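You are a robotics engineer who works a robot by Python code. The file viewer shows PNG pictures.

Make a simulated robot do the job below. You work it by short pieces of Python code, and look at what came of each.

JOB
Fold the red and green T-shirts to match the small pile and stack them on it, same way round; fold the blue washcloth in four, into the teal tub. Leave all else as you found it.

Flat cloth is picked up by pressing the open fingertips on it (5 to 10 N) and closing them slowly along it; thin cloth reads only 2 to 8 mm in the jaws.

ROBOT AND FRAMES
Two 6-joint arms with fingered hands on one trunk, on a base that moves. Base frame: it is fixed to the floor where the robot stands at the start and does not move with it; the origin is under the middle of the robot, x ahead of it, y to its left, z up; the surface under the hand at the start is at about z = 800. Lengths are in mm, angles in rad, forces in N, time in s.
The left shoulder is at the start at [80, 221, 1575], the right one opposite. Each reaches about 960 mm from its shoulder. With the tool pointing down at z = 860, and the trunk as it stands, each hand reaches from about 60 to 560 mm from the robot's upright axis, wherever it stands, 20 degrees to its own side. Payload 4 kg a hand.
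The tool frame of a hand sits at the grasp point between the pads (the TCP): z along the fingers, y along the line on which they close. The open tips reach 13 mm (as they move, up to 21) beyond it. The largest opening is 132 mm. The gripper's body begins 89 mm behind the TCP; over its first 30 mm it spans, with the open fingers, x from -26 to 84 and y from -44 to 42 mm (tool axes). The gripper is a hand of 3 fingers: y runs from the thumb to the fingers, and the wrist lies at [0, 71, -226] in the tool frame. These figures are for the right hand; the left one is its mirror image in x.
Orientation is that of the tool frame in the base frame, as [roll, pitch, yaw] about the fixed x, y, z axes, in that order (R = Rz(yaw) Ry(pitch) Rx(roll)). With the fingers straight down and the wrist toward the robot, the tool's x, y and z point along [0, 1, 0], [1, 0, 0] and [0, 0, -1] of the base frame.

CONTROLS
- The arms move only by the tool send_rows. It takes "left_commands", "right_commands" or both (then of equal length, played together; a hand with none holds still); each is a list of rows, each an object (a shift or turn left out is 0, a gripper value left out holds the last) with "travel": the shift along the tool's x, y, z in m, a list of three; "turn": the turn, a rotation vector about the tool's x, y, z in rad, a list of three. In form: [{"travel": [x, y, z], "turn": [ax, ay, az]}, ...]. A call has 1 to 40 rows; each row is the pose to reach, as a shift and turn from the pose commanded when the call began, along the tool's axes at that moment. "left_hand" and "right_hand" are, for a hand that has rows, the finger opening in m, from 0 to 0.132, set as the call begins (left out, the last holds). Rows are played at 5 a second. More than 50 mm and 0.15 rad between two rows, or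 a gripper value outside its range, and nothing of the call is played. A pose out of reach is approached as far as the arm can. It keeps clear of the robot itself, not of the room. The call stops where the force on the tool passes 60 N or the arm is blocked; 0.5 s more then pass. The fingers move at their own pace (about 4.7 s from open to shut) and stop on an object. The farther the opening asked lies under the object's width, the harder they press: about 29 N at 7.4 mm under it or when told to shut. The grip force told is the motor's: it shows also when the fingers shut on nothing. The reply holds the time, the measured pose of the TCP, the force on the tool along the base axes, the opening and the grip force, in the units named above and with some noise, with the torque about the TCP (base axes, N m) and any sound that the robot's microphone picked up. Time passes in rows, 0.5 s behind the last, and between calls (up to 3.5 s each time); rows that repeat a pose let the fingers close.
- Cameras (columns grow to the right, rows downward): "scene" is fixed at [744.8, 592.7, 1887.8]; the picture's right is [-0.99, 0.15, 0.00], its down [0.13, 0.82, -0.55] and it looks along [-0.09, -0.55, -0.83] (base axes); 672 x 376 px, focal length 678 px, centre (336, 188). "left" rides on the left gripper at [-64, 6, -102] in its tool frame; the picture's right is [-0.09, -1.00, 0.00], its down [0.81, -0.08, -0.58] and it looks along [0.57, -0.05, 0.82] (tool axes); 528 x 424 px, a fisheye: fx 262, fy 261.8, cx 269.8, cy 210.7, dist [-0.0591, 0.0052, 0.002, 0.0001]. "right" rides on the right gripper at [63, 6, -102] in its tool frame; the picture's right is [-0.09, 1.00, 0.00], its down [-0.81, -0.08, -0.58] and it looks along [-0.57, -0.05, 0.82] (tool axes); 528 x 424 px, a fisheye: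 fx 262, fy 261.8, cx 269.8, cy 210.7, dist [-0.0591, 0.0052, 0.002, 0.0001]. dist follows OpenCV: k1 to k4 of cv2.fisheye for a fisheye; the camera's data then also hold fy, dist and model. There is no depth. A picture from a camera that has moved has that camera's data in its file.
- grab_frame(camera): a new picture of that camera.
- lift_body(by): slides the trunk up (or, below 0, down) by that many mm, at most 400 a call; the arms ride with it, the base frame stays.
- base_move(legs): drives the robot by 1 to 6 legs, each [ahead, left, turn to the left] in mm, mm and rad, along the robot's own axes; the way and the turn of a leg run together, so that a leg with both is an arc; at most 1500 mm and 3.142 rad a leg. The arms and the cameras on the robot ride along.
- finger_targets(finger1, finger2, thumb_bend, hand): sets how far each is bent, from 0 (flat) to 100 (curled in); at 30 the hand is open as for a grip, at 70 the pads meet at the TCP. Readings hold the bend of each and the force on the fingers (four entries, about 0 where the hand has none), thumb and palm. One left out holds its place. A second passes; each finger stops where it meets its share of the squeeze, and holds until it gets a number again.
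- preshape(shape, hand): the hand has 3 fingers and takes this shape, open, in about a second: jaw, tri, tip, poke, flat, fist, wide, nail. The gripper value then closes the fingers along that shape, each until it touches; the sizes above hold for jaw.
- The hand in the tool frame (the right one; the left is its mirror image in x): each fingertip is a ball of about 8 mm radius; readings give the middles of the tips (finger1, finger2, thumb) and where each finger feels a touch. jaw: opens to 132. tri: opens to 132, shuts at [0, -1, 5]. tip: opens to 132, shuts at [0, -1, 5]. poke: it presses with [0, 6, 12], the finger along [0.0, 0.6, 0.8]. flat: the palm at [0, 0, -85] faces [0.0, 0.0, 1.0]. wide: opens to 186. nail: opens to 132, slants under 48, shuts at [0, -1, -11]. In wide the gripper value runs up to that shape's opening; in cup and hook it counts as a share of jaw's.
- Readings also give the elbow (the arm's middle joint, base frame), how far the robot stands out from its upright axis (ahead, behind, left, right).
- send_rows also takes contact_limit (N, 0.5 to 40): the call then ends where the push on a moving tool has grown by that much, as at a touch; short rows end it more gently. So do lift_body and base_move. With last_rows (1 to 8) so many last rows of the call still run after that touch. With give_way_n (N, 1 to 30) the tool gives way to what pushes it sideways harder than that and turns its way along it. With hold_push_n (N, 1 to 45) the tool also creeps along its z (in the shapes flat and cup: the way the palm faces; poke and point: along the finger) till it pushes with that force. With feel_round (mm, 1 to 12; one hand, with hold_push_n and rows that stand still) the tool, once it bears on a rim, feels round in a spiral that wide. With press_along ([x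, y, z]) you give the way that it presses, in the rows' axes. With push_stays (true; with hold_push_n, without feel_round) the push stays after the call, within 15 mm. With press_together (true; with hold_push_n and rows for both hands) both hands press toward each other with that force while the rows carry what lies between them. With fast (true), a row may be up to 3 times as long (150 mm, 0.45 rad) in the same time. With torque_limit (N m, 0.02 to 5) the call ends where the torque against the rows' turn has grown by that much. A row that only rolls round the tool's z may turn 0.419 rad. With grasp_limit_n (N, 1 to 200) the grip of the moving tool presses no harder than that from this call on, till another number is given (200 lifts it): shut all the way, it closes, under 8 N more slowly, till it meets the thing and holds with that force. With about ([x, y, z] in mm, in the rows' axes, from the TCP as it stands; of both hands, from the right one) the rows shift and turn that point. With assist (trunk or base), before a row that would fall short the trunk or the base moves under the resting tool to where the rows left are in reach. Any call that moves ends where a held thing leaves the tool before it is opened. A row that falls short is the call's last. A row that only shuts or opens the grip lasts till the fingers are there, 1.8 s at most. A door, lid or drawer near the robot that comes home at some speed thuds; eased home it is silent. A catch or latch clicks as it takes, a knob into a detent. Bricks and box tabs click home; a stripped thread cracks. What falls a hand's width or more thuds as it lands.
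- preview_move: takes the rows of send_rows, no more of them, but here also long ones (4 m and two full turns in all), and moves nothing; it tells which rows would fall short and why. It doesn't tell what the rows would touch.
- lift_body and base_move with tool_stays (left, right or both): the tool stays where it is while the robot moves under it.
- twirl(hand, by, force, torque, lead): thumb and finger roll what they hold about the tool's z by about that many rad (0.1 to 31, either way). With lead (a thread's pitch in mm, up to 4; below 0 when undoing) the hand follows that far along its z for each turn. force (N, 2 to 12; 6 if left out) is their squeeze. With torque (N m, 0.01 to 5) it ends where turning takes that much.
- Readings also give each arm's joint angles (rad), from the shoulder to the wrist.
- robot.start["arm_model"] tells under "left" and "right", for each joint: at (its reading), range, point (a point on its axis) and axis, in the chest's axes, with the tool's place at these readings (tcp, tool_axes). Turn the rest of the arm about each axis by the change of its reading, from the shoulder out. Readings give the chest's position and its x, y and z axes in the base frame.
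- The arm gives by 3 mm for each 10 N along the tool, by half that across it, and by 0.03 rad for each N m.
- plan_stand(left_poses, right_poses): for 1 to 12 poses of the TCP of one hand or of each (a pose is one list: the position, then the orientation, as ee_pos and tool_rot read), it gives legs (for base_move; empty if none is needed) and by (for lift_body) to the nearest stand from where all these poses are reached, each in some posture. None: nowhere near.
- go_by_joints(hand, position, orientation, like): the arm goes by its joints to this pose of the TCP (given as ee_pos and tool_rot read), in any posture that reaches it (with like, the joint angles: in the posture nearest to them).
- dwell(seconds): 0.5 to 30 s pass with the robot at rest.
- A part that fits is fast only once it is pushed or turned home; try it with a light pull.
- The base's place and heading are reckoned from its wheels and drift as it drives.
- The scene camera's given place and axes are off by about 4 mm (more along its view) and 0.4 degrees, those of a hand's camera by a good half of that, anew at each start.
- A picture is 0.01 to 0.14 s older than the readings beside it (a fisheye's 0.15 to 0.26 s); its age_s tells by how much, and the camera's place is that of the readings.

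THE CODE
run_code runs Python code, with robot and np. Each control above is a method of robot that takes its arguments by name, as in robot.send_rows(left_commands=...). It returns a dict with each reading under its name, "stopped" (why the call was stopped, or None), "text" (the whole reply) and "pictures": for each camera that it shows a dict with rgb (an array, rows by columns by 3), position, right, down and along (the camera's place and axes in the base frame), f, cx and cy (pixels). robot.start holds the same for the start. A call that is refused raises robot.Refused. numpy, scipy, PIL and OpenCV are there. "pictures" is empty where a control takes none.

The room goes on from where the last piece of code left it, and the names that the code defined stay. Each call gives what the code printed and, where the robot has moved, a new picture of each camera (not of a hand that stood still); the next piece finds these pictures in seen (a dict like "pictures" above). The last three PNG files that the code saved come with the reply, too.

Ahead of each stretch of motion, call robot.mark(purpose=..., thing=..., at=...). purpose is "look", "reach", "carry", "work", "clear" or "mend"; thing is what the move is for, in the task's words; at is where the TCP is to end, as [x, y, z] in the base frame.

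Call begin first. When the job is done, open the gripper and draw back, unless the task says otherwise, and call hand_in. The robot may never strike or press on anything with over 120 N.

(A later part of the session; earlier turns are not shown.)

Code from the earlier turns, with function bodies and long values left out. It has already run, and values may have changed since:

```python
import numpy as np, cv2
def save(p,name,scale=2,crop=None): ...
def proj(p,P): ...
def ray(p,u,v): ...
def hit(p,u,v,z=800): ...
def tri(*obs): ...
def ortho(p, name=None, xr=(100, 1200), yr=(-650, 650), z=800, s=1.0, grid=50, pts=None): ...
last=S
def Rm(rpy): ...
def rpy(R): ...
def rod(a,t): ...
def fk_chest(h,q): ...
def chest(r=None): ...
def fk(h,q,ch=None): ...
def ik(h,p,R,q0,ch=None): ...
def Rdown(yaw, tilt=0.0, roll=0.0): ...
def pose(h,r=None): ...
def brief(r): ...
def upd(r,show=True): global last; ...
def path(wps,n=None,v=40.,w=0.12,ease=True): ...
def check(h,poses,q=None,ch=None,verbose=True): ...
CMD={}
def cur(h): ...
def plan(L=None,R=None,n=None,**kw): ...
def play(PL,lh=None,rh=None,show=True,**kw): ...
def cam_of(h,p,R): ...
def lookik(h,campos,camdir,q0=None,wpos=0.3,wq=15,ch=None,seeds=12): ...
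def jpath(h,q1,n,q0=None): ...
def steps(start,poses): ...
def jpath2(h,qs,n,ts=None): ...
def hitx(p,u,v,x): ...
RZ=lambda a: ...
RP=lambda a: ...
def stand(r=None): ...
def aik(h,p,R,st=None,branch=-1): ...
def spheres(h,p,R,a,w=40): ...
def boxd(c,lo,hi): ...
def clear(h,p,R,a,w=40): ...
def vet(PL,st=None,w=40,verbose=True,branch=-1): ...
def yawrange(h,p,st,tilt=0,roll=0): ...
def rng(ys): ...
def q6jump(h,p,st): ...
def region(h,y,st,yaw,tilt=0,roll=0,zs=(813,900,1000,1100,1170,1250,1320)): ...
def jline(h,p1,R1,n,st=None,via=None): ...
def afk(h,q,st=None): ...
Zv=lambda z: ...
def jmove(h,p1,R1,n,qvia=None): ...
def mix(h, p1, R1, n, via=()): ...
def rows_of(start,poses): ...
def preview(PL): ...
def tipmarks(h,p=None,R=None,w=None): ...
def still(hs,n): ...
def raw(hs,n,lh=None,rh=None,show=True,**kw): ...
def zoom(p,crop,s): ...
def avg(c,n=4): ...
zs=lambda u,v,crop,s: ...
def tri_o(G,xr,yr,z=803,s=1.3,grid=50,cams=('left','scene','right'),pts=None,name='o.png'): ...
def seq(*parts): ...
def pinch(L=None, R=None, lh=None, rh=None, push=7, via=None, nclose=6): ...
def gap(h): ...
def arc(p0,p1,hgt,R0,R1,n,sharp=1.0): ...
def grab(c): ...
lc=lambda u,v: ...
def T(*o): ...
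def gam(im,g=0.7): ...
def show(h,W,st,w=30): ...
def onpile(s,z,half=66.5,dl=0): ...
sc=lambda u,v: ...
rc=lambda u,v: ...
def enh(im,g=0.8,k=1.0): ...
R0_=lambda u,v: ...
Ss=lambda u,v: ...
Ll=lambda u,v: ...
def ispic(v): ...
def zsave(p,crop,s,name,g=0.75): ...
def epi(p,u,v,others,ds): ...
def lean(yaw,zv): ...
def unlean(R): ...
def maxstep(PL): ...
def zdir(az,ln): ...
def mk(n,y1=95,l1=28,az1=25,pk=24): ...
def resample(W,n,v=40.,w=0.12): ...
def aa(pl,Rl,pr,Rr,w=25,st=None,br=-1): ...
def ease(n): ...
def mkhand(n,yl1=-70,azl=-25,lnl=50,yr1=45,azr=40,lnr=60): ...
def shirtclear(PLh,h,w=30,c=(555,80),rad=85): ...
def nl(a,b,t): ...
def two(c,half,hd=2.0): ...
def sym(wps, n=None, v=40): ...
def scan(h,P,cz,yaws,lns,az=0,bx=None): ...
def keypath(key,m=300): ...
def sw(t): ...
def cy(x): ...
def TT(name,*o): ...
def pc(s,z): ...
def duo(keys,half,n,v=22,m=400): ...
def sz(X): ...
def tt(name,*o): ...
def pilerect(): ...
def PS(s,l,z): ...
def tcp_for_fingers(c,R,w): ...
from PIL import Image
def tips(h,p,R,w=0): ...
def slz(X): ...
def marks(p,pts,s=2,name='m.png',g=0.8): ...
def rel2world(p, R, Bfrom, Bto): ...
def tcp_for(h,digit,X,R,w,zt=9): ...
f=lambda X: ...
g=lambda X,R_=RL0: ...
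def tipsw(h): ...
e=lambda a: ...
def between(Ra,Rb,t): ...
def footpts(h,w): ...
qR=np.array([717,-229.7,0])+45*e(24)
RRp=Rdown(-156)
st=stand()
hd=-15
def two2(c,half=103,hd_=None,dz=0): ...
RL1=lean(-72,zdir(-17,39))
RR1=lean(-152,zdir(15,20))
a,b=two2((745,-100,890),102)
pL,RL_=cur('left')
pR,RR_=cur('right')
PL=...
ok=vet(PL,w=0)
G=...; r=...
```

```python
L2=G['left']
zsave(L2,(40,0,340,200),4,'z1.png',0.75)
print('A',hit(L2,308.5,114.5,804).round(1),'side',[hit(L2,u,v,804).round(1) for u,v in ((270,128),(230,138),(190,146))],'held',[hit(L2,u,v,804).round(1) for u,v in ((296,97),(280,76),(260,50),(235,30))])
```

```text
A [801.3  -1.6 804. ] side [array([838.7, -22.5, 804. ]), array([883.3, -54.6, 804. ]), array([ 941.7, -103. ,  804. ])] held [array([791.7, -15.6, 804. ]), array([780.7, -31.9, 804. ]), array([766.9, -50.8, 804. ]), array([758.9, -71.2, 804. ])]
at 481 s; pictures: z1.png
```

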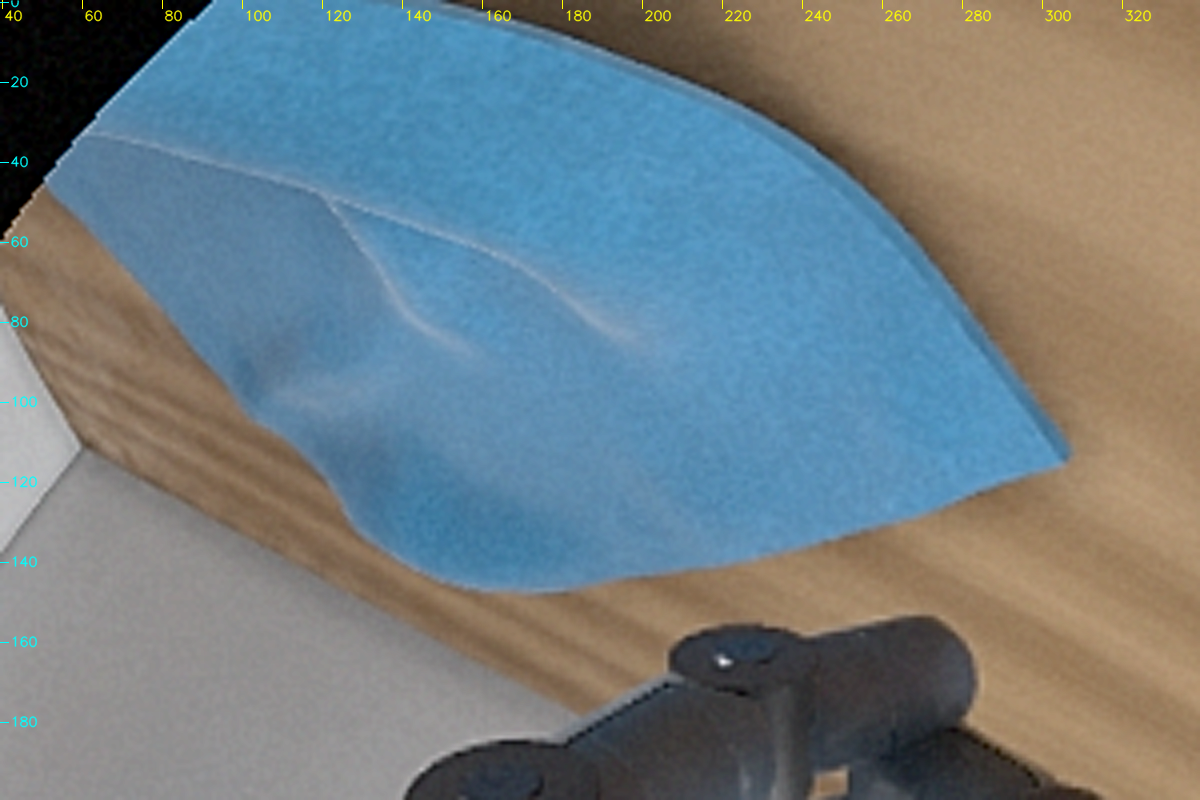

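```python
qL=np.array([800,-2,0.])+45*e(-78)
for y in (-78,-85,-92): show('left',[(qL+Zv(816),Rdown(y)),(qL+Zv(830),Rdown(y))],stand(),40)
RLp=Rdown(-85)
CMD.clear(); pL,RL_=cur('left')
PL=plan(L=[(qL+np.array([-6,8,848]),between(RL_,RLp,.75)),(qL+Zv(824),RLp)],n=12)
ok=vet(PL,w=40); print(maxstep(PL))
if ok:
    robot.mark(purpose="mend",thing="blue washcloth",at=[float(x) for x in (qL+Zv(816)).round()])
    r=play(PL,lh=40,show=False); print(r['left_grip_width'],r['left_ee_pos']); CMD.pop('left',None)
    r=pinch(L=(qL+Zv(819),RLp),push=8.5,nclose=7); CMD.clear()
    print(last['left_fingertips'])
    G={c:avg(c,3) for c in ['scene','left','right']}
    zsave(G['left'],(170,90,380,290),4,'z1.png',0.7);
```

```text
l [809. -46. 816.] mg 0.06 j5 D 675 q [-0.53  0.55  0.93 -0.53 -1.94 -0.91] el [ 534.   56. 1110.] W [ 824. -115. 1042.] {'towel': 52}
  l [809. -46. 830.] mg 0.02 j5 D 668 q [-0.53  0.54  0.99 -0.54 -1.98 -0.93] el [ 531.   57. 1108.] W [ 824. -115. 1056.] {'towel': 43}
  l [809. -46. 816.] mg 0.11 j5 D 670 q [-0.54  0.53  0.97 -0.58 -1.9  -1.02] el [ 526.   58. 1105.] W [ 816. -117. 1042.] {'towel': 54}
  l [809. -46. 830.] mg 0.07 j5 D 662 q [-0.54  0.52  1.03 -0.59 -1.94 -1.05] el [ 524.   59. 1103.] W [ 816. -117. 1056.] {'towel': 43}
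  l [809. -46. 816.] mg 0.16 j5 D 664 q [-0.55  0.5   1.02 -0.62 -1.85 -1.13] el [ 518.   61. 1099.] W [ 807. -117. 1042.] {'towel': 56}
  l [809. -46. 830.] mg 0.12 j5 D 656 q [-0.55  0.49  1.07 -0.63 -1.89 -1.15] el [ 516.   62. 1097.] W [ 807. -117. 1056.] {'towel': 42}
left n 12 margin 0.06 (row 8 joint 5) Dmax 665 jump 0.11 {'towel': 5, 'wallR': 326, 'wallF': 201, 'counter': 268, 'table': 84} qend [-0.54  0.52  1.   -0.59 -1.92 -1.03]
 arm-arm 68 at row 11
{'left': (np.float64(9.5), 0.067)}
40.9 [809.2, -46.1, 824.5]
press [([809.2, -46.2, 816.5], 10.2)]
left shut [809.5, -47.6, 813.5] F [-2.0, -2.9, 8.4] w 0.0 g 28.7 gap -0.6
[[-12.7, 6.8, 1.4], [11.3, 2.4, 2.5], [-0.3, 5.2, -1.9]]
at 489 s; pictures: scene, left, z1.png
```

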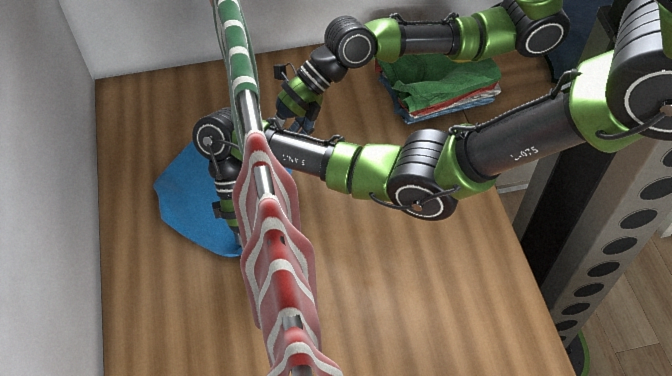

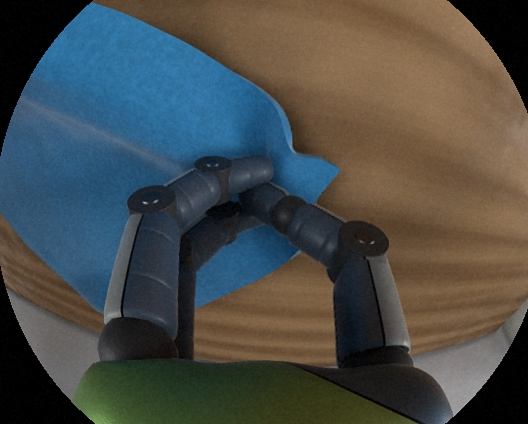

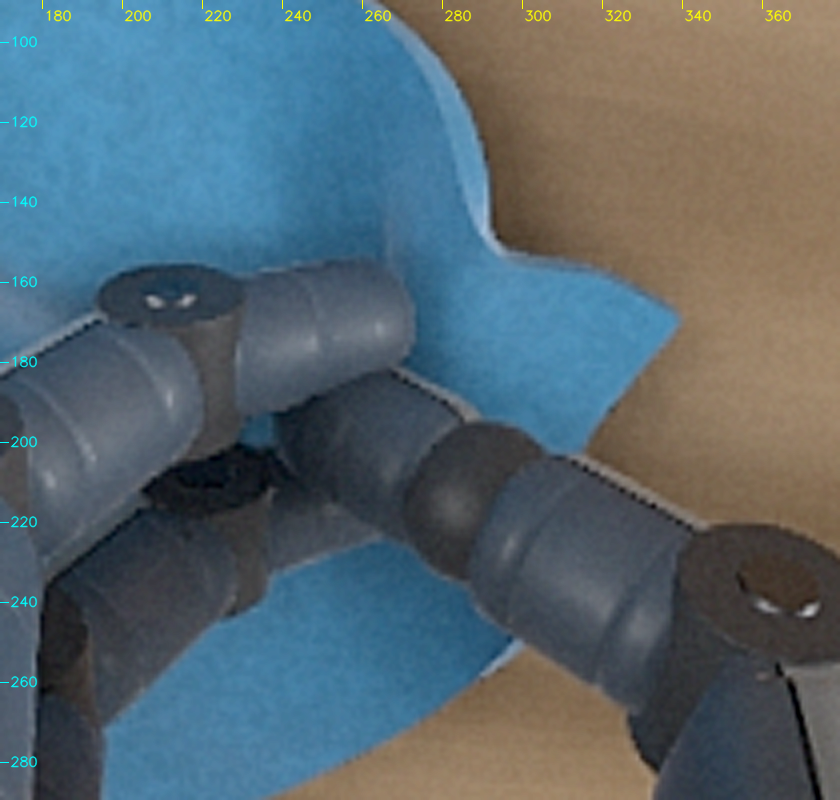

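```python
CMD.clear(); pL,RL_=cur('left'); RLp=Rdown(-85,4.5,0)
robot.mark(purpose="mend",thing="blue washcloth",at=[809.,-46.,828.])
PL={'left':[(pL+Zv(z),between(RL_,RLp,t)) for z,t in ((4,.1),(8,.3),(11,.5),(13,.7),(14,.85),(15,1),(15,1),(15,1))]}
r=play(PL,lh=50); CMD.clear(); print(r['left_fingertips'])
G['left']=avg('left',3); marks(G['left'],footpts('left',50),2,'l1.png')
```

```text
t=490.7 stopped=None
 l p=[809.5, -45.7, 824.6] rpy=[3.065, 0.003, 0.085] F=[-0.5, -0.6, -0.7] w=49.0 g=0.0 q=[-0.52, 0.47, 0.0, 1.11, -0.53, -1.92, -1.06]
 r p=[717.9, -198.9, 886.0] rpy=[-2.809, -0.078, -1.1] F=[2.0, -0.6, 1.0] w=0.0 g=29.5 q=[-0.08, -0.37, 0.0, 2.14, 0.41, -0.8, 2.58]
 base [260.0, -46.8, 0.002] chest [263.3, -49.1, 1409.6]
 left joints allow a turn about the tool's z of: [1.92, -0.175]
[[-12.7, 33.2, 6.3], [12.3, 32.5, 5.2], [-0.2, -34.1, 3.7]]
at 491 s; pictures: scene, left, l1.png
```

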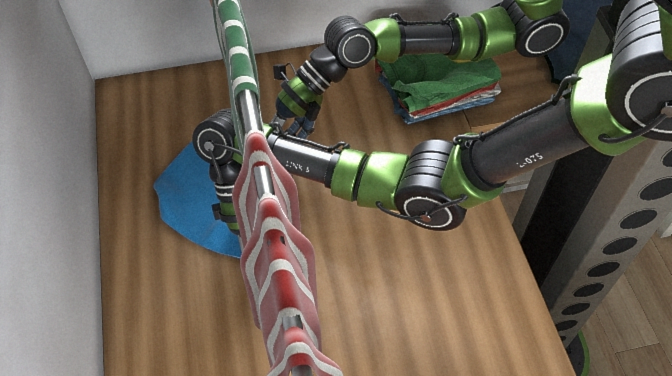

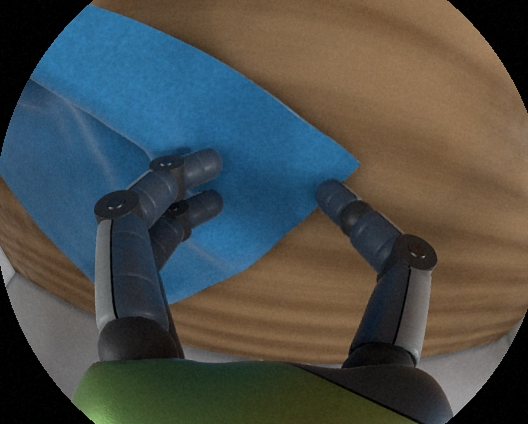

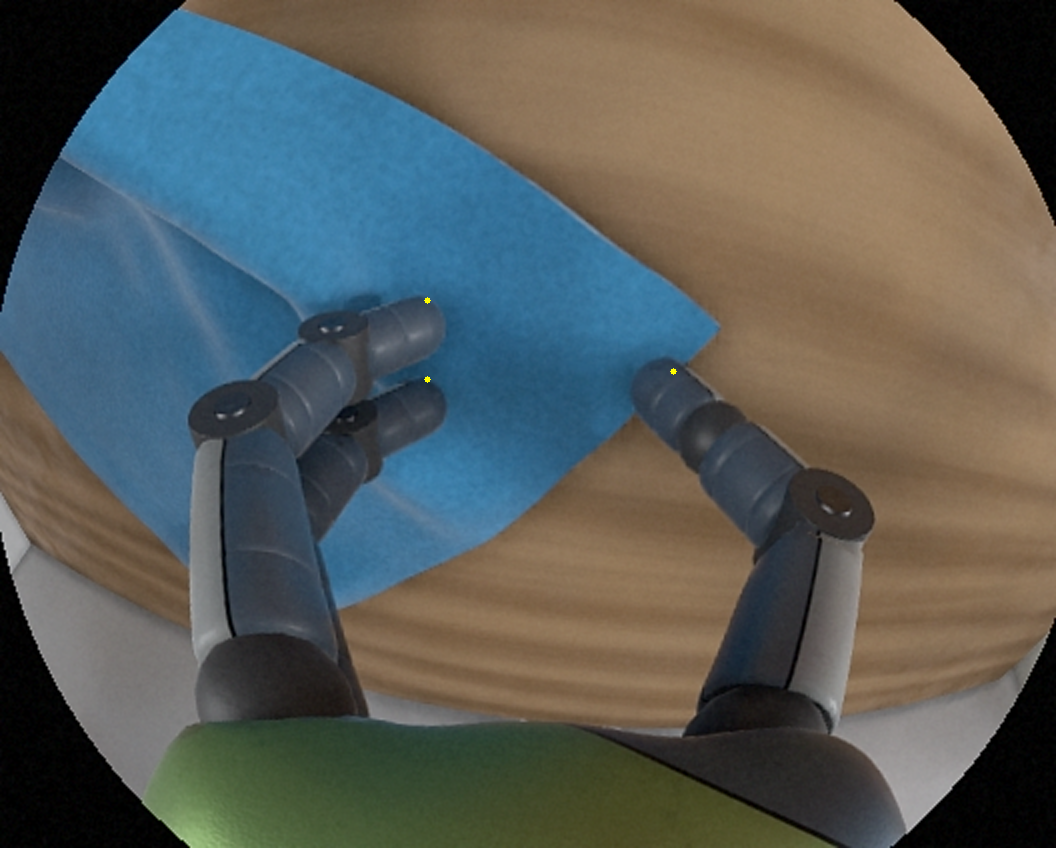

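```python
L2=G['left']; cA=hit(L2,359,163,804); s1=hit(L2,280,238,804); h1=hit(L2,295,112,804)
az=lambda v: np.degrees(np.arctan2(v[1],v[0])); bis=(az(s1-cA)+az(h1-cA))/2
print(cA.round(1),az(s1-cA),az(h1-cA),bis)
RLp=Rdown(-85,3,0); thumb=cA+14*e(bis); qL=thumb+34*e(-85); qL[2]=0
show('left',[(qL+Zv(816),RLp)],stand(),50); print(qL.round(1))
robot.mark(purpose="mend",thing="blue washcloth",at=[float(x) for x in (qL+Zv(816)).round()])
r=pinch(L=(qL+Zv(819),RLp),push=9,nclose=9,via={'left':[(qL+Zv(824),RLp)]}); CMD.clear()
print(last['left_fingertips'])
G['left']=avg('left',3); zsave(G['left'],(170,90,380,290),4,'z1.png',0.7);
```

```text
[790.9  -4.1 804. ] -27.151099490378826 -115.32413659596992 -71.23761804317436
  l [798. -51. 816.] mg 0.10 j5 D 656 q [-0.55  0.47  1.07 -0.54 -1.91 -1.03] el [ 512.   66. 1093.] W [ 804. -110. 1045.] {'towel': 53}
[798.4 -51.3   0. ]
press [([798.3, -51.9, 817.5], 8.2)]
left shut [798.6, -52.8, 816.1] F [-1.9, -1.1, 9.8] w 4.3 g 29.1 gap 16.6
[[-11.9, 4.3, 3.7], [12.2, 1.8, 3.1], [0.3, -13.5, 3.1]]
at 497 s; pictures: scene, left, z1.png
```

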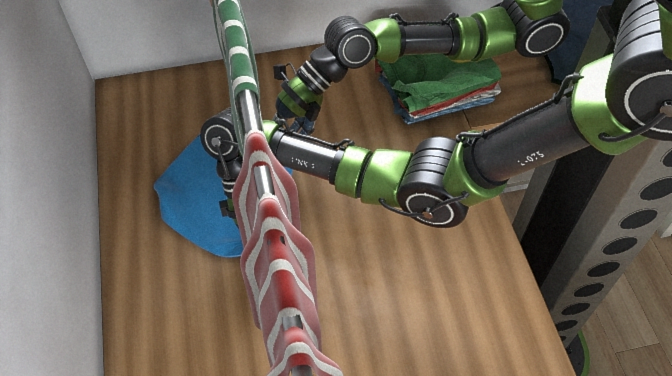

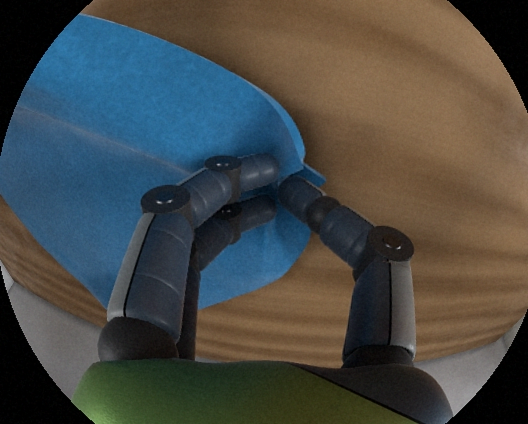

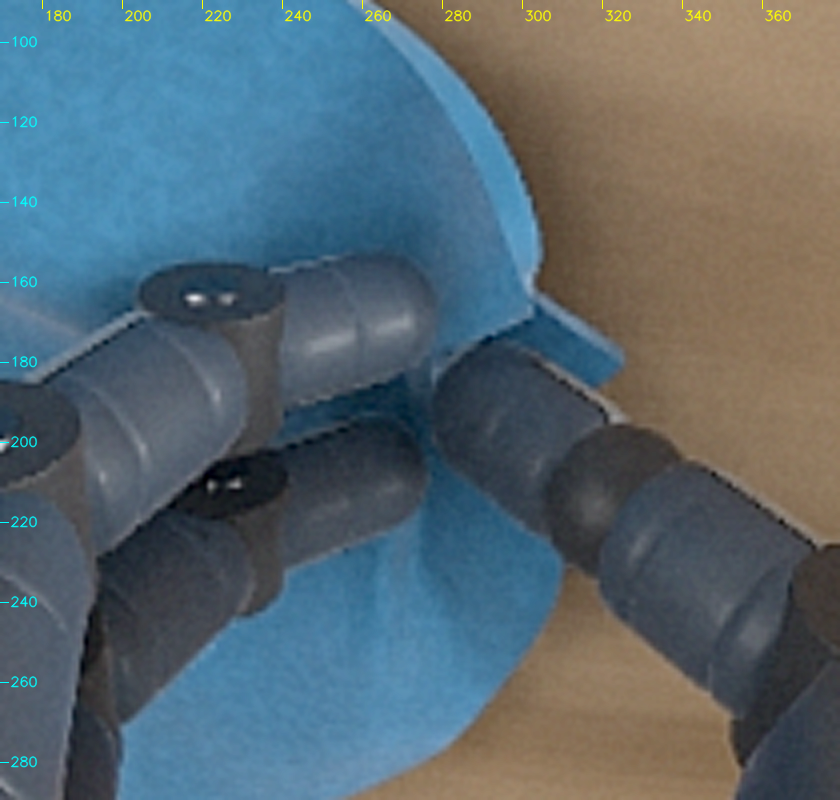

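```python
CMD.clear(); pL,RL_=cur('left'); pR,RR_=cur('right')
RL1=lean(-74,zdir(-17,38)); a=pR+194*e(75)
PL=plan(L=[(pL+np.array([-3,3,22]),between(RL_,RL1,.2)),(a,RL1)],n=10)
ok=vet(PL,w=0); print(maxstep(PL))
if ok:
    robot.mark(purpose="work",thing="blue washcloth",at=[float(x) for x in a.round()])
    r=play(PL); print(gap('left'),gap('right'))
    if gap('left')>9 and gap('right')>9 and abs(r['left_contact_force'][1])<6:
        robot.mark(purpose="carry",thing="blue washcloth",at=[490.,95.,1060.])
        r=robot.base_move(legs=[[-280,107,0]]); upd(r,True); CMD.clear(); print(gap('left'),gap('right'))
        if r['stopped'] is None:
            r=robot.lift_body(by=174); upd(r,True); CMD.clear(); print(gap('left'),gap('right'))
G={c:avg(c,3) for c in ['scene','left','right']}
zsave(G['scene'],(240,60,500,330),4,'z1.png',0.75);
```

```text
left n 10 margin 0.08 (row 2 joint 5) Dmax 647 jump 0.11 {'towel': 11, 'wallR': 335, 'wallF': 220, 'counter': 266, 'table': 82} qend [-0.59 -0.01  1.85 -0.62 -1.76 -0.65]
 arm-arm 59 at row 3
{'left': (np.float64(11.4), 0.077)}
t=499.8 stopped=None
 l p=[767.5, -10.3, 882.6] rpy=[2.738, -0.538, 0.39] F=[-1.2, -0.4, 0.0] w=2.9 g=29.2 q=[-0.6, -0.02, 0.0, 1.86, -0.62, -1.75, -0.64]
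 r p=[718.1, -198.4, 885.9] rpy=[-2.809, -0.078, -1.1] F=[1.7, 0.2, 1.3] w=0.0 g=28.9 q=[-0.08, -0.36, 0.0, 2.13, 0.41, -0.8, 2.58]
 base [260.0, -46.8, 0.002] chest [262.3, -48.7, 1409.6]
 left joints allow a turn about the tool's z of: [2.094, -3.665]
7.8999999999999995 14.55
at 500 s; pictures: scene, left, z1.png
```

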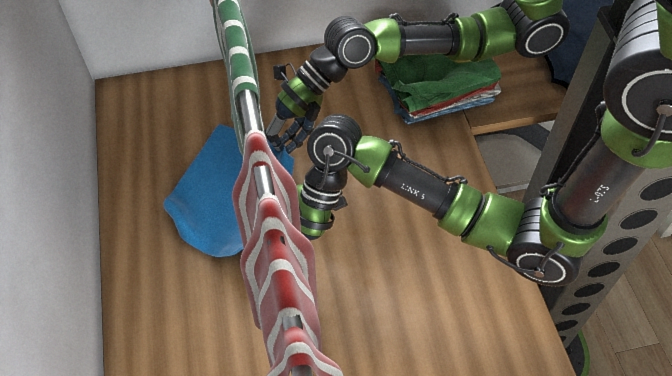

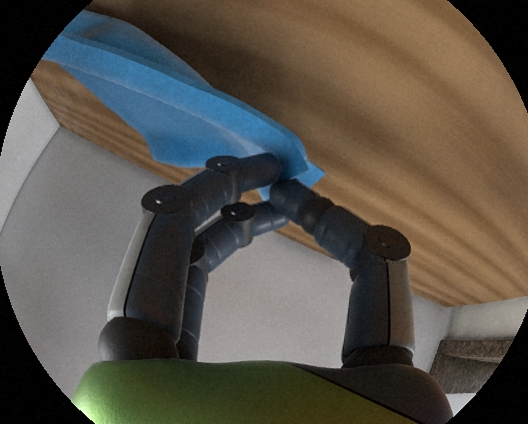

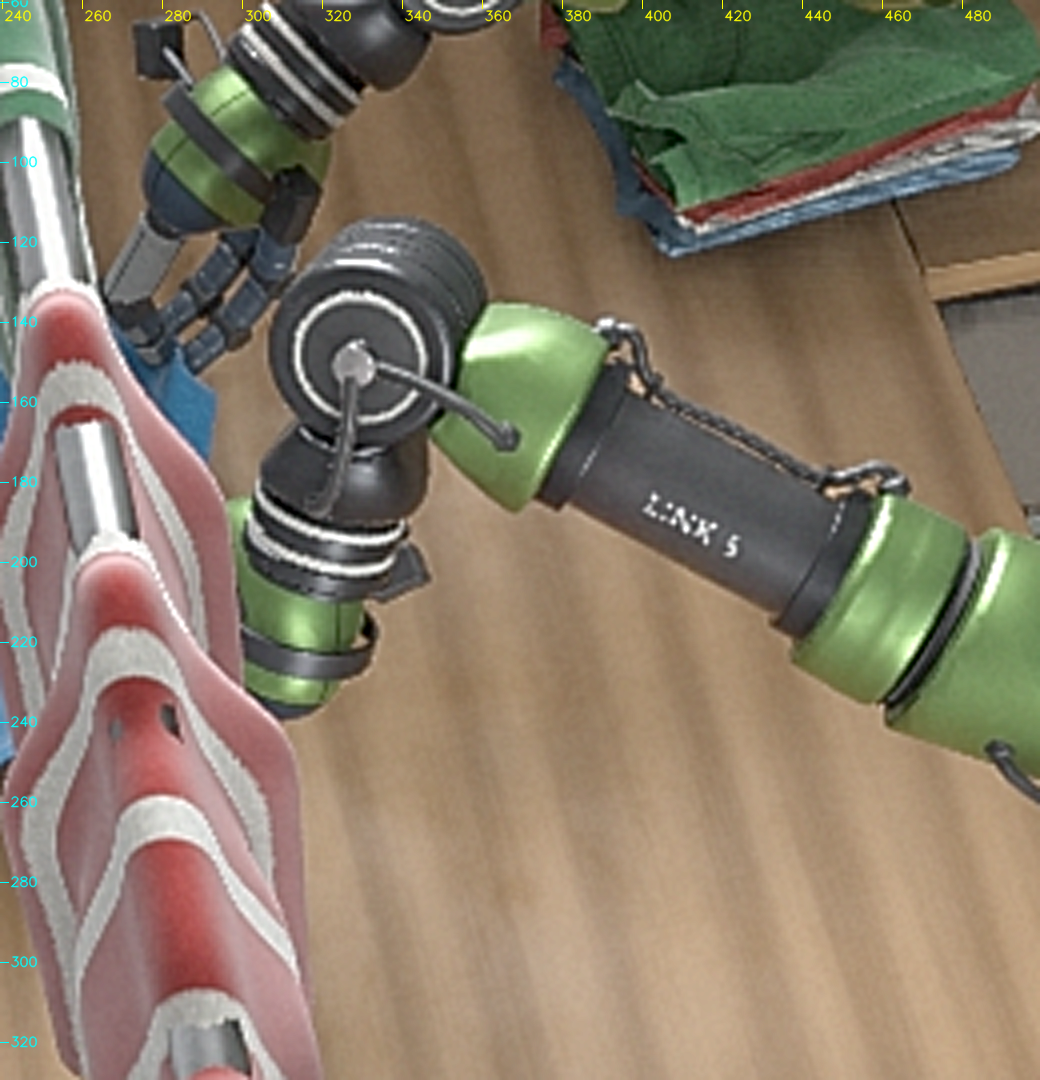

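```python
print(last['left_fingertips'])
robot.mark(purpose="carry",thing="blue washcloth",at=[488.,97.,1057.])
r=robot.base_move(legs=[[-280,107,0]]); upd(r,True); CMD.clear(); print(gap('left'),gap('right'),r['left_fingertips'])
if r['stopped'] is None and gap('left')>5:
    r=robot.lift_body(by=174); upd(r,True); CMD.clear(); print(gap('left'),gap('right'),r['left_fingertips'])
G={c:avg(c,3) for c in ['scene','left','right']}
zsave(G['scene'],(260,80,520,350),4,'z1.png',0.75);
```

```text
[[-12.1, 3.1, 4.6], [12.0, -4.7, 1.3], [0.7, -8.7, 1.5]]
t=502.4 stopped=None
 l p=[494.5, 96.0, 883.0] rpy=[2.74, -0.539, 0.386] F=[-1.0, 0.7, 0.4] w=2.9 g=29.3 q=[-0.6, -0.03, 0.0, 1.86, -0.62, -1.76, -0.64]
 r p=[444.4, -92.1, 886.5] rpy=[-2.807, -0.077, -1.106] F=[2.0, 0.8, 1.2] w=0.0 g=28.7 q=[-0.08, -0.36, 0.0, 2.13, 0.41, -0.8, 2.58]
 base [-10.7, 57.1, -0.009] chest [-10.8, 59.9, 1409.6]
7.8999999999999995 14.55 [[-12.1, 3.1, 4.6], [12.0, -4.7, 1.3], [0.7, -8.7, 1.5]]
t=505.1 stopped=None
 l p=[495.6, 94.9, 1055.7] rpy=[2.74, -0.537, 0.385] F=[-1.4, 0.1, -0.3] w=2.9 g=29.0 q=[-0.6, -0.02, 0.0, 1.85, -0.62, -1.75, -0.64]
 r p=[445.7, -92.3, 1058.8] rpy=[-2.809, -0.078, -1.105] F=[1.5, -0.1, 0.4] w=0.0 g=29.1 q=[-0.08, -0.36, 0.0, 2.13, 0.41, -0.8, 2.58]
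 base [-10.7, 57.2, -0.009] chest [-9.3, 59.3, 1583.5]
7.8999999999999995 14.55 [[-12.1, 3.1, 4.6], [12.0, -4.7, 1.3], [0.7, -8.7, 1.5]]
at 506 s; pictures: scene, right, left, z1.png
```

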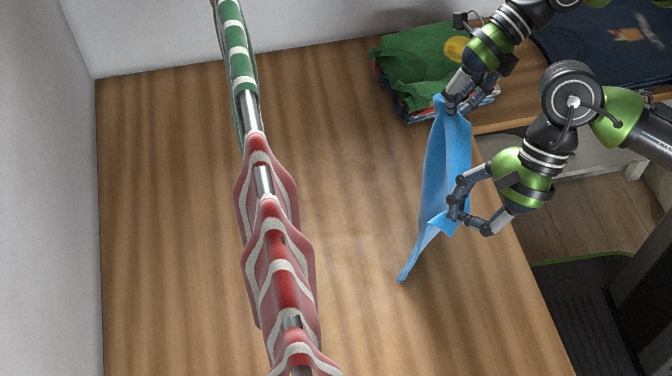

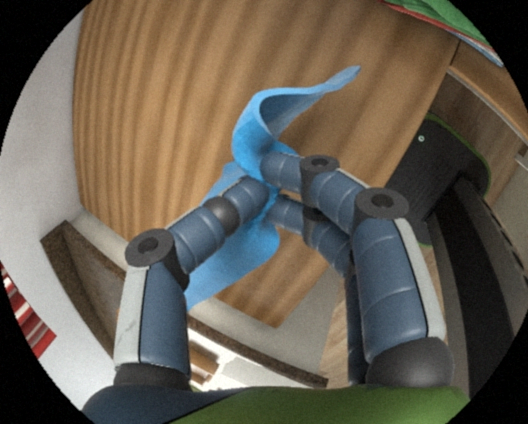

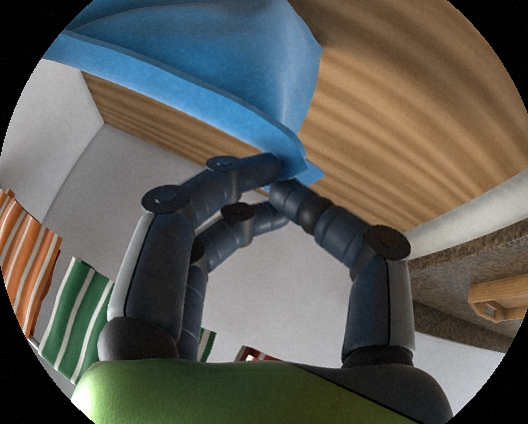

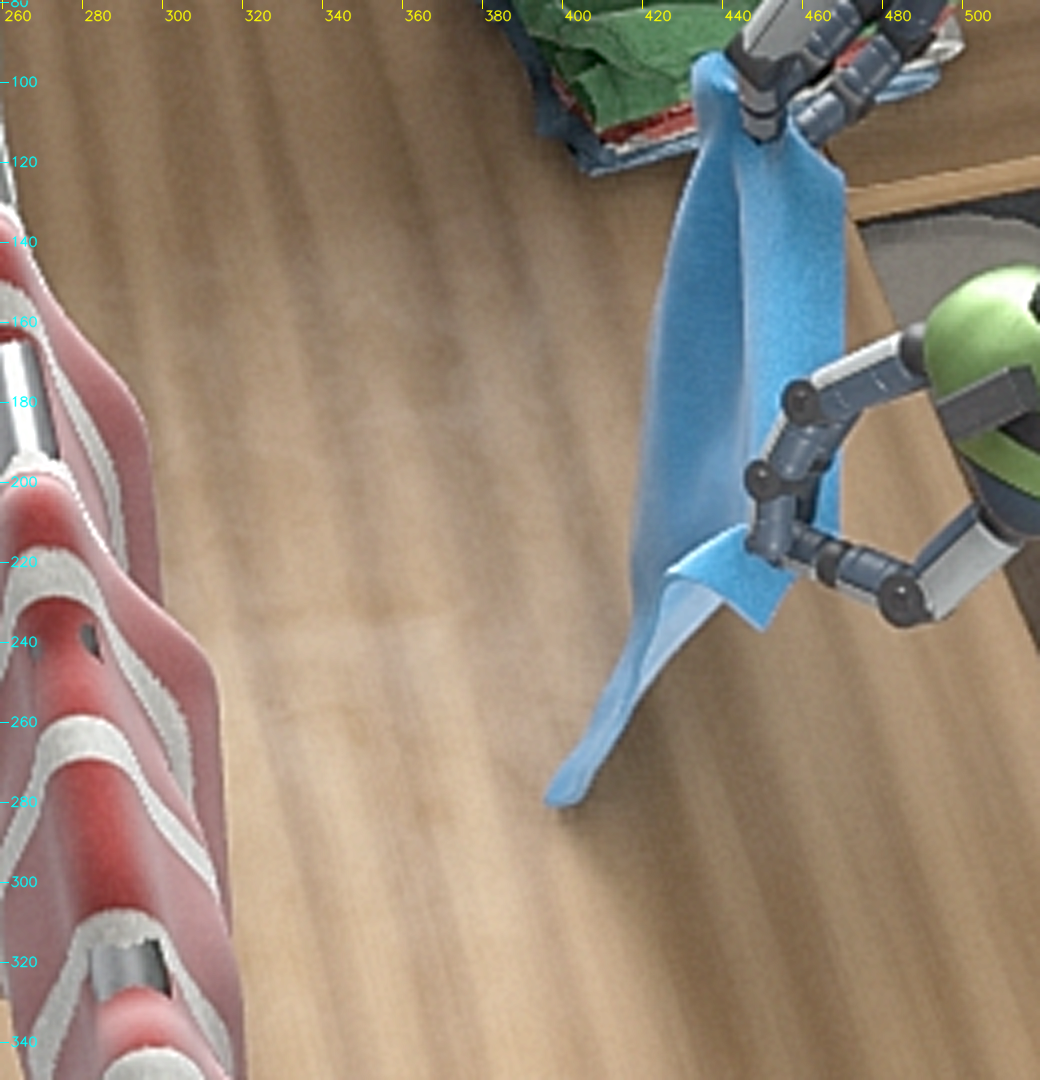

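```python
CMD.clear(); pL,RL_=cur('left'); pR,RR_=cur('right'); c0=(pL+pR)/2; hd=-15
print('bottom right?',hit(G['right'],360,67,805).round(),'bottom left',hit(G['scene'],397,280,805).round())
RR2=lean(-152,zdir(12,18)); RL2=lean(-70,zdir(-17,36))
keys=[(55,1040,.3),(118,992,.6),(172,918,1)]
Lw=[];Rw=[]
for s,z,t in keys:
    c=c0+e(hd)*s; c[2]=z; a,b=two2(c,96.5,hd); Lw.append((a,between(RL_,RL2,t))); Rw.append((b,between(RR_,RR2,t)))
PL=plan(L=Lw,R=Rw,n=16)
ok=vet(PL,w=0); print(maxstep(PL))
if ok:
    robot.mark(purpose="work",thing="blue washcloth",at=[float(x) for x in Lw[-1][0].round()])
    r=play(PL); print(gap('left'),gap('right'))
    G={c:avg(c,4) for c in ['scene','left','right']}
    zsave(G['scene'],(260,80,520,350),4,'z1.png',0.75);
```

```text
bottom right? [ 440. -166.  805.] bottom left [560.  81. 805.]
left n 16 margin 0.26 (row 0 joint 5) Dmax 714 jump 0.15 {'towel': 121, 'wallR': 483, 'wallF': 391, 'counter': 287, 'table': 153} qend [-0.48  0.64  0.5  -0.61 -1.17 -0.3 ]
right n 16 margin 0.43 (row 0 joint 6) Dmax 633 jump 0.08 {'towel': 164, 'wallR': 278, 'wallF': 448, 'counter': 575, 'table': 162} qend [ 0.04  0.15  1.21  0.8  -0.56  2.06]
 arm-arm 87 at row 15
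{'left': (np.float64(16.1), 0.007), 'right': (np.float64(16.0), 0.003)}
t=510.4 stopped=None
 l p=[661.4, 50.0, 919.2] rpy=[2.728, -0.49, 0.457] F=[-1.0, 0.4, -0.3] w=2.9 g=28.6 q=[-0.49, 0.59, 0.0, 0.6, -0.6, -1.21, -0.32]
 r p=[611.6, -136.8, 919.1] rpy=[-2.835, -0.085, -1.095] F=[1.3, -0.2, 1.6] w=0.0 g=29.1 q=[0.05, 0.13, 0.0, 1.25, 0.79, -0.57, 2.06]
 base [-10.7, 57.2, -0.009] chest [-6.7, 58.6, 1583.4]
 left joints allow a turn about the tool's z of: [2.094, -3.665] | right joints allow a turn about the tool's z of: [0.175, -5.585]
7.8999999999999995 14.55
at 510 s; pictures: scene, right, left, z1.png
```

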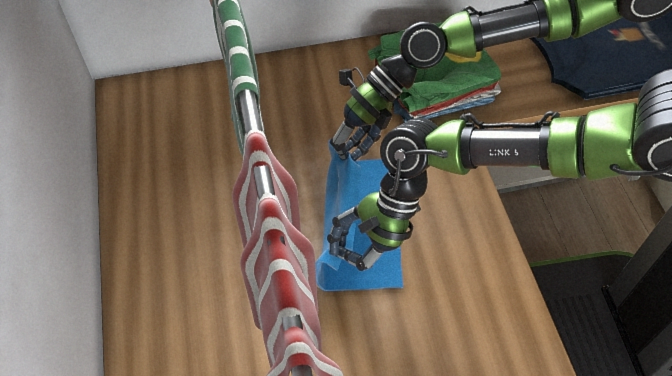

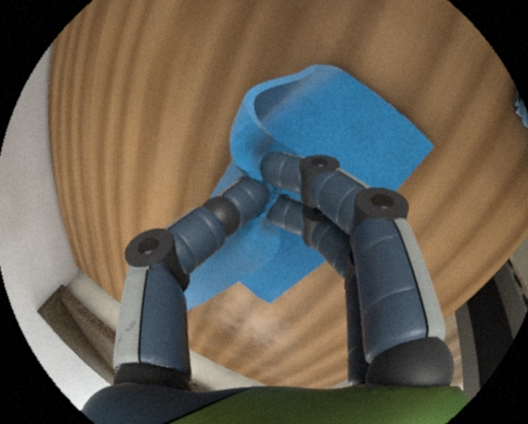

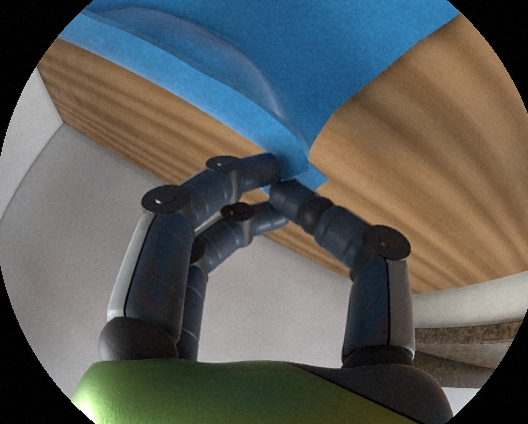

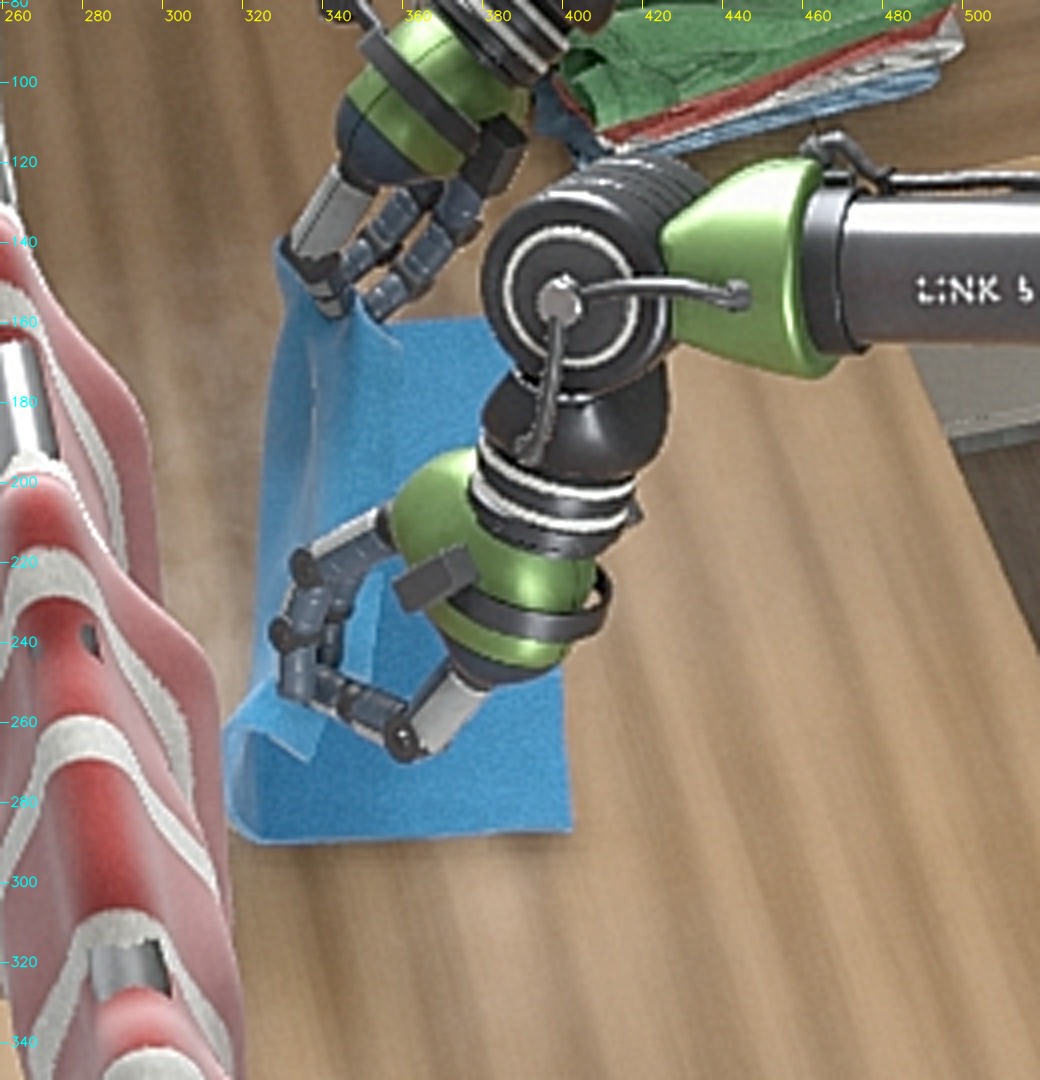

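```python
R2=G['right']; L2=G['left']; S2=G['scene']
zsave(R2,(200,40,460,320),4,'r1.png',0.8)
nr=hit(R2,433.5,146,804); nl=hit(R2,272,302.5,804); print('near right',nr.round(1),'near left',nl.round(1),'len',np.linalg.norm(nr-nl).round(1),'az',az(nl-nr).round(1))
print('right side',[hit(R2,u,v,804).round(1) for u,v in ((400,113),(365,85),(335,67))])
print('left side (L cam)',[hit(L2,u,v,804).round(1) for u,v in ((456,16),(420,42),(380,72),(345,102))])
print('scene',hit(S2,402,287,804).round(1),hit(S2,325,290,804).round(1),hit(S2,380,159,804).round(1))
print('left ear tip',tri((L2,326,180),(S2,336,269)),'right?',tri((L2,60,40),(S2,360,167)))
```

```text
near right [ 515.5 -187.9  804. ] near left [551.5  88.1 804. ] len 278.3 az 82.6
right side [array([ 556.2, -194. ,  804. ]), array([ 592. , -198.5,  804. ]), array([ 619.6, -199.9,  804. ])]
left side (L cam) [array([560.4,  85.9, 804. ]), array([594.9,  81.1, 804. ]), array([635.2,  75.2, 804. ]), array([677.9,  70.4, 804. ])]
scene [554.4  95.2 804. ] [688.3  80.1 804. ] [ 539.9 -182.7  804. ]
left ear tip (array([671.35334475,  78.7249243 , 883.8832083 ]), [np.float64(4.155307599925313), np.float64(4.155307599925285)]) right? (array([607.74516647, -73.79219592, 929.97323652]), [np.float64(8.794989695593339), np.float64(8.794989695593399)])
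at 510 s; pictures: r1.png
```

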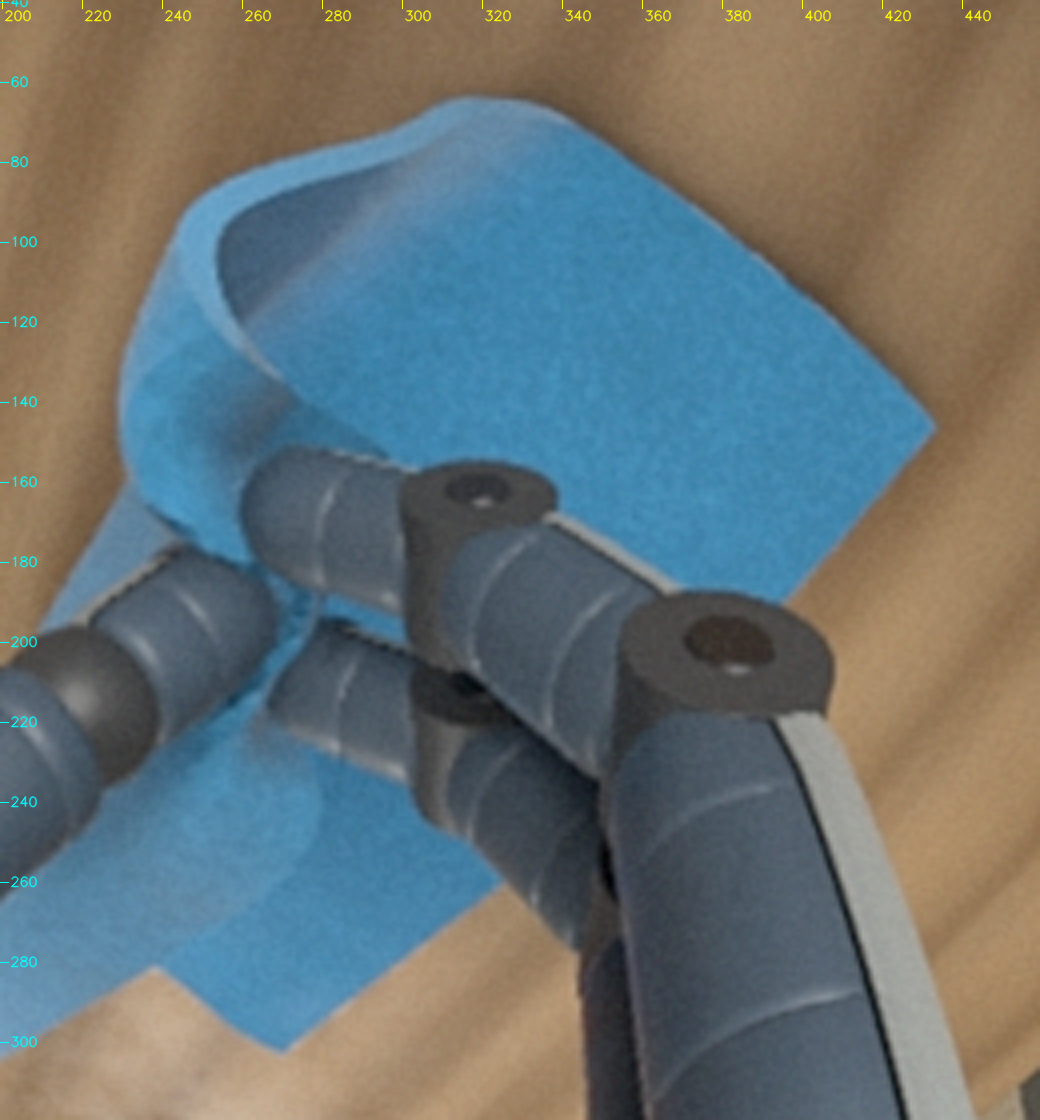

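```python
N0=(nr+nl)/2; N0[2]=0; hd=-7.5
CMD.clear(); pL,RL_=cur('left'); pR,RR_=cur('right')
RL3=lean(-66,zdir(-20,33)); RR3=lean(-146,zdir(15,12))
keys=[(70,9,892,-11,.35),(46,2,853,-8.5,.7),(38,0,827,-7.5,1)]
Lw=[];Rw=[]
for s,l,z,h_,t in keys:
    c=N0+e(hd)*s+e(hd+90)*l+Zv(z); a,b=two2(c,96.5,h_); Lw.append((a,between(RL_,RL3,t))); Rw.append((b,between(RR_,RR3,t)))
PL=plan(L=Lw,R=Rw,n=12)
ok=vet(PL,w=0); print(maxstep(PL))
if ok:
    robot.mark(purpose="work",thing="blue washcloth",at=[float(x) for x in Lw[-1][0].round()])
    r=play(PL); print(gap('left'),gap('right'))
    G={c:avg(c,4) for c in ['scene','left','right']}
    zsave(G['scene'],(290,110,450,310),5,'z1.png',0.75);
    tri_o(G,(480,720),(-230,130),z=806,s=1.5,grid=50,name='o2.png')
```

```text
left n 12 margin -0.15 (row 11 joint 3) Dmax 731 jump 0.19 {'towel': 126, 'wallR': 481, 'wallF': 396, 'counter': 375, 'table': 71} qend [-0.54  0.64  0.21 -0.58 -0.99 -0.1 ]
right n 12 margin 0.73 (row 11 joint 3) Dmax 675 jump 0.05 {'towel': 168, 'wallR': 262, 'wallF': 452, 'counter': 594, 'table': 72} qend [ 0.09  0.18  0.93  1.04 -0.57  1.67]
 arm-arm 88 at row 0
{'left': (np.float64(12.0), 0.012), 'right': (np.float64(10.5), 0.017)}
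at 510 s; pictures: none, as the robot has not moved
```

```python
RL3=lean(-68,zdir(-24,42))
Lw=[];Rw=[]
for s,l,z,h_,t in keys:
    c=N0+e(hd)*s+e(hd+90)*l+Zv(z); a,b=two2(c,96.5,h_); Lw.append((a+Zv(2*t),between(RL_,RL3,t))); Rw.append((b,between(RR_,RR3,t)))
PL=plan(L=Lw,R=Rw,n=12)
ok=vet(PL,w=0); print(maxstep(PL),[t.round() for t in tips('left',*PL['left'][-1])])
if ok:
    robot.mark(purpose="work",thing="blue washcloth",at=[float(x) for x in Lw[-1][0].round()])
    r=play(PL); print(gap('left'),gap('right'))
    G={c:avg(c,4) for c in ['scene','left','right']}
    zsave(G['scene'],(290,110,450,310),5,'z1.png',0.75);
    tri_o(G,(480,720),(-230,130),z=806,s=1.5,grid=50,name='o2.png')
```

```text
left n 12 margin -0.01 (row 11 joint 3) Dmax 717 jump 0.08 {'towel': 127, 'wallR': 483, 'wallF': 396, 'counter': 361, 'table': 59} qend [-0.54  0.49  0.42 -0.64 -0.89 -0.06]
right n 12 margin 0.73 (row 11 joint 3) Dmax 675 jump 0.05 {'towel': 168, 'wallR': 262, 'wallF': 452, 'counter': 594, 'table': 72} qend [ 0.09  0.18  0.93  1.04 -0.57  1.67]
 arm-arm 89 at row 0
{'left': (np.float64(11.8), 0.018), 'right': (np.float64(10.5), 0.017)} [array([579.,  27., 824.]), array([598.,  38., 835.]), array([584.,  47., 822.])]
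at 510 s; pictures: none, as the robot has not moved
```

```python
robot.mark(purpose="work",thing="blue washcloth",at=[584.,41.,828.])
r=robot.lift_body(by=-90,tool_stays='both'); upd(r,True); CMD.clear(); print(gap('left'),gap('right'))
pL,RL_=cur('left'); pR,RR_=cur('right'); RL3=lean(-66,zdir(-20,27))
Lw=[];Rw=[]
for s,l,z,h_,t in keys:
    c=N0+e(hd)*s+e(hd+90)*l+Zv(z); a,b=two2(c,96.5,h_); Lw.append((a+Zv(1*t),between(RL_,RL3,t))); Rw.append((b,between(RR_,RR3,t)))
PL=plan(L=Lw,R=Rw,n=12)
ok=vet(PL,w=0); print(maxstep(PL))
if ok and gap('left')>5:
    r=play(PL); print(gap('left'),gap('right'))
G={c:avg(c,4) for c in ['scene','left','right']}
zsave(G['scene'],(290,110,450,310),5,'z1.png',0.75);
tri_o(G,(480,720),(-230,130),z=806,s=1.5,grid=50,name='o2.png')
```

```text
t=512.3 stopped=None
 l p=[661.4, 50.4, 920.2] rpy=[2.728, -0.49, 0.457] F=[-1.4, -0.1, -0.1] w=2.9 g=29.1 q=[-0.49, 0.46, 0.0, 1.09, -0.56, -1.51, -0.53]
 r p=[611.6, -136.9, 919.3] rpy=[-2.835, -0.085, -1.095] F=[1.5, 0.4, 1.0] w=0.0 g=28.4 q=[0.05, 0.08, 0.0, 1.57, 0.58, -0.79, 2.34]
 base [-10.7, 57.2, -0.009] chest [-7.1, 58.7, 1493.8]
7.8999999999999995 14.55
left n 12 margin 0.46 (row 5 joint 5) Dmax 680 jump 0.05 {'towel': 125, 'wallR': 473, 'wallF': 396, 'counter': 303, 'table': 77} qend [-0.53  0.44  0.89 -0.46 -1.49 -0.42]
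right n 12 margin 0.67 (row 0 joint 6) Dmax 605 jump 0.03 {'towel': 168, 'wallR': 262, 'wallF': 452, 'counter': 583, 'table': 72} qend [ 0.09  0.06  1.36  0.72 -0.77  2.06]
 arm-arm 88 at row 0
{'left': (np.float64(11.9), 0.023), 'right': (np.float64(10.5), 0.017)}
t=515.4 stopped=None
 l p=[583.8, 41.0, 827.5] rpy=[2.806, -0.336, 0.469] F=[-0.7, -0.5, 0.3] w=2.9 g=29.4 q=[-0.54, 0.43, 0.0, 0.91, -0.47, -1.5, -0.42]
 r p=[558.1, -150.3, 826.8] rpy=[-2.944, -0.068, -0.984] F=[1.4, -0.2, 2.1] w=0.0 g=29.2 q=[0.1, 0.04, 0.0, 1.39, 0.72, -0.78, 2.06]
 base [-10.7, 57.2, -0.009] chest [-7.7, 58.8, 1493.9]
 left joints allow a turn about the tool's z of: [2.269, -3.491] | right joints allow a turn about the tool's z of: [0.524, -5.585]
7.8999999999999995 14.55
at 515 s; pictures: scene, right, left, z1.png, o2.png
```

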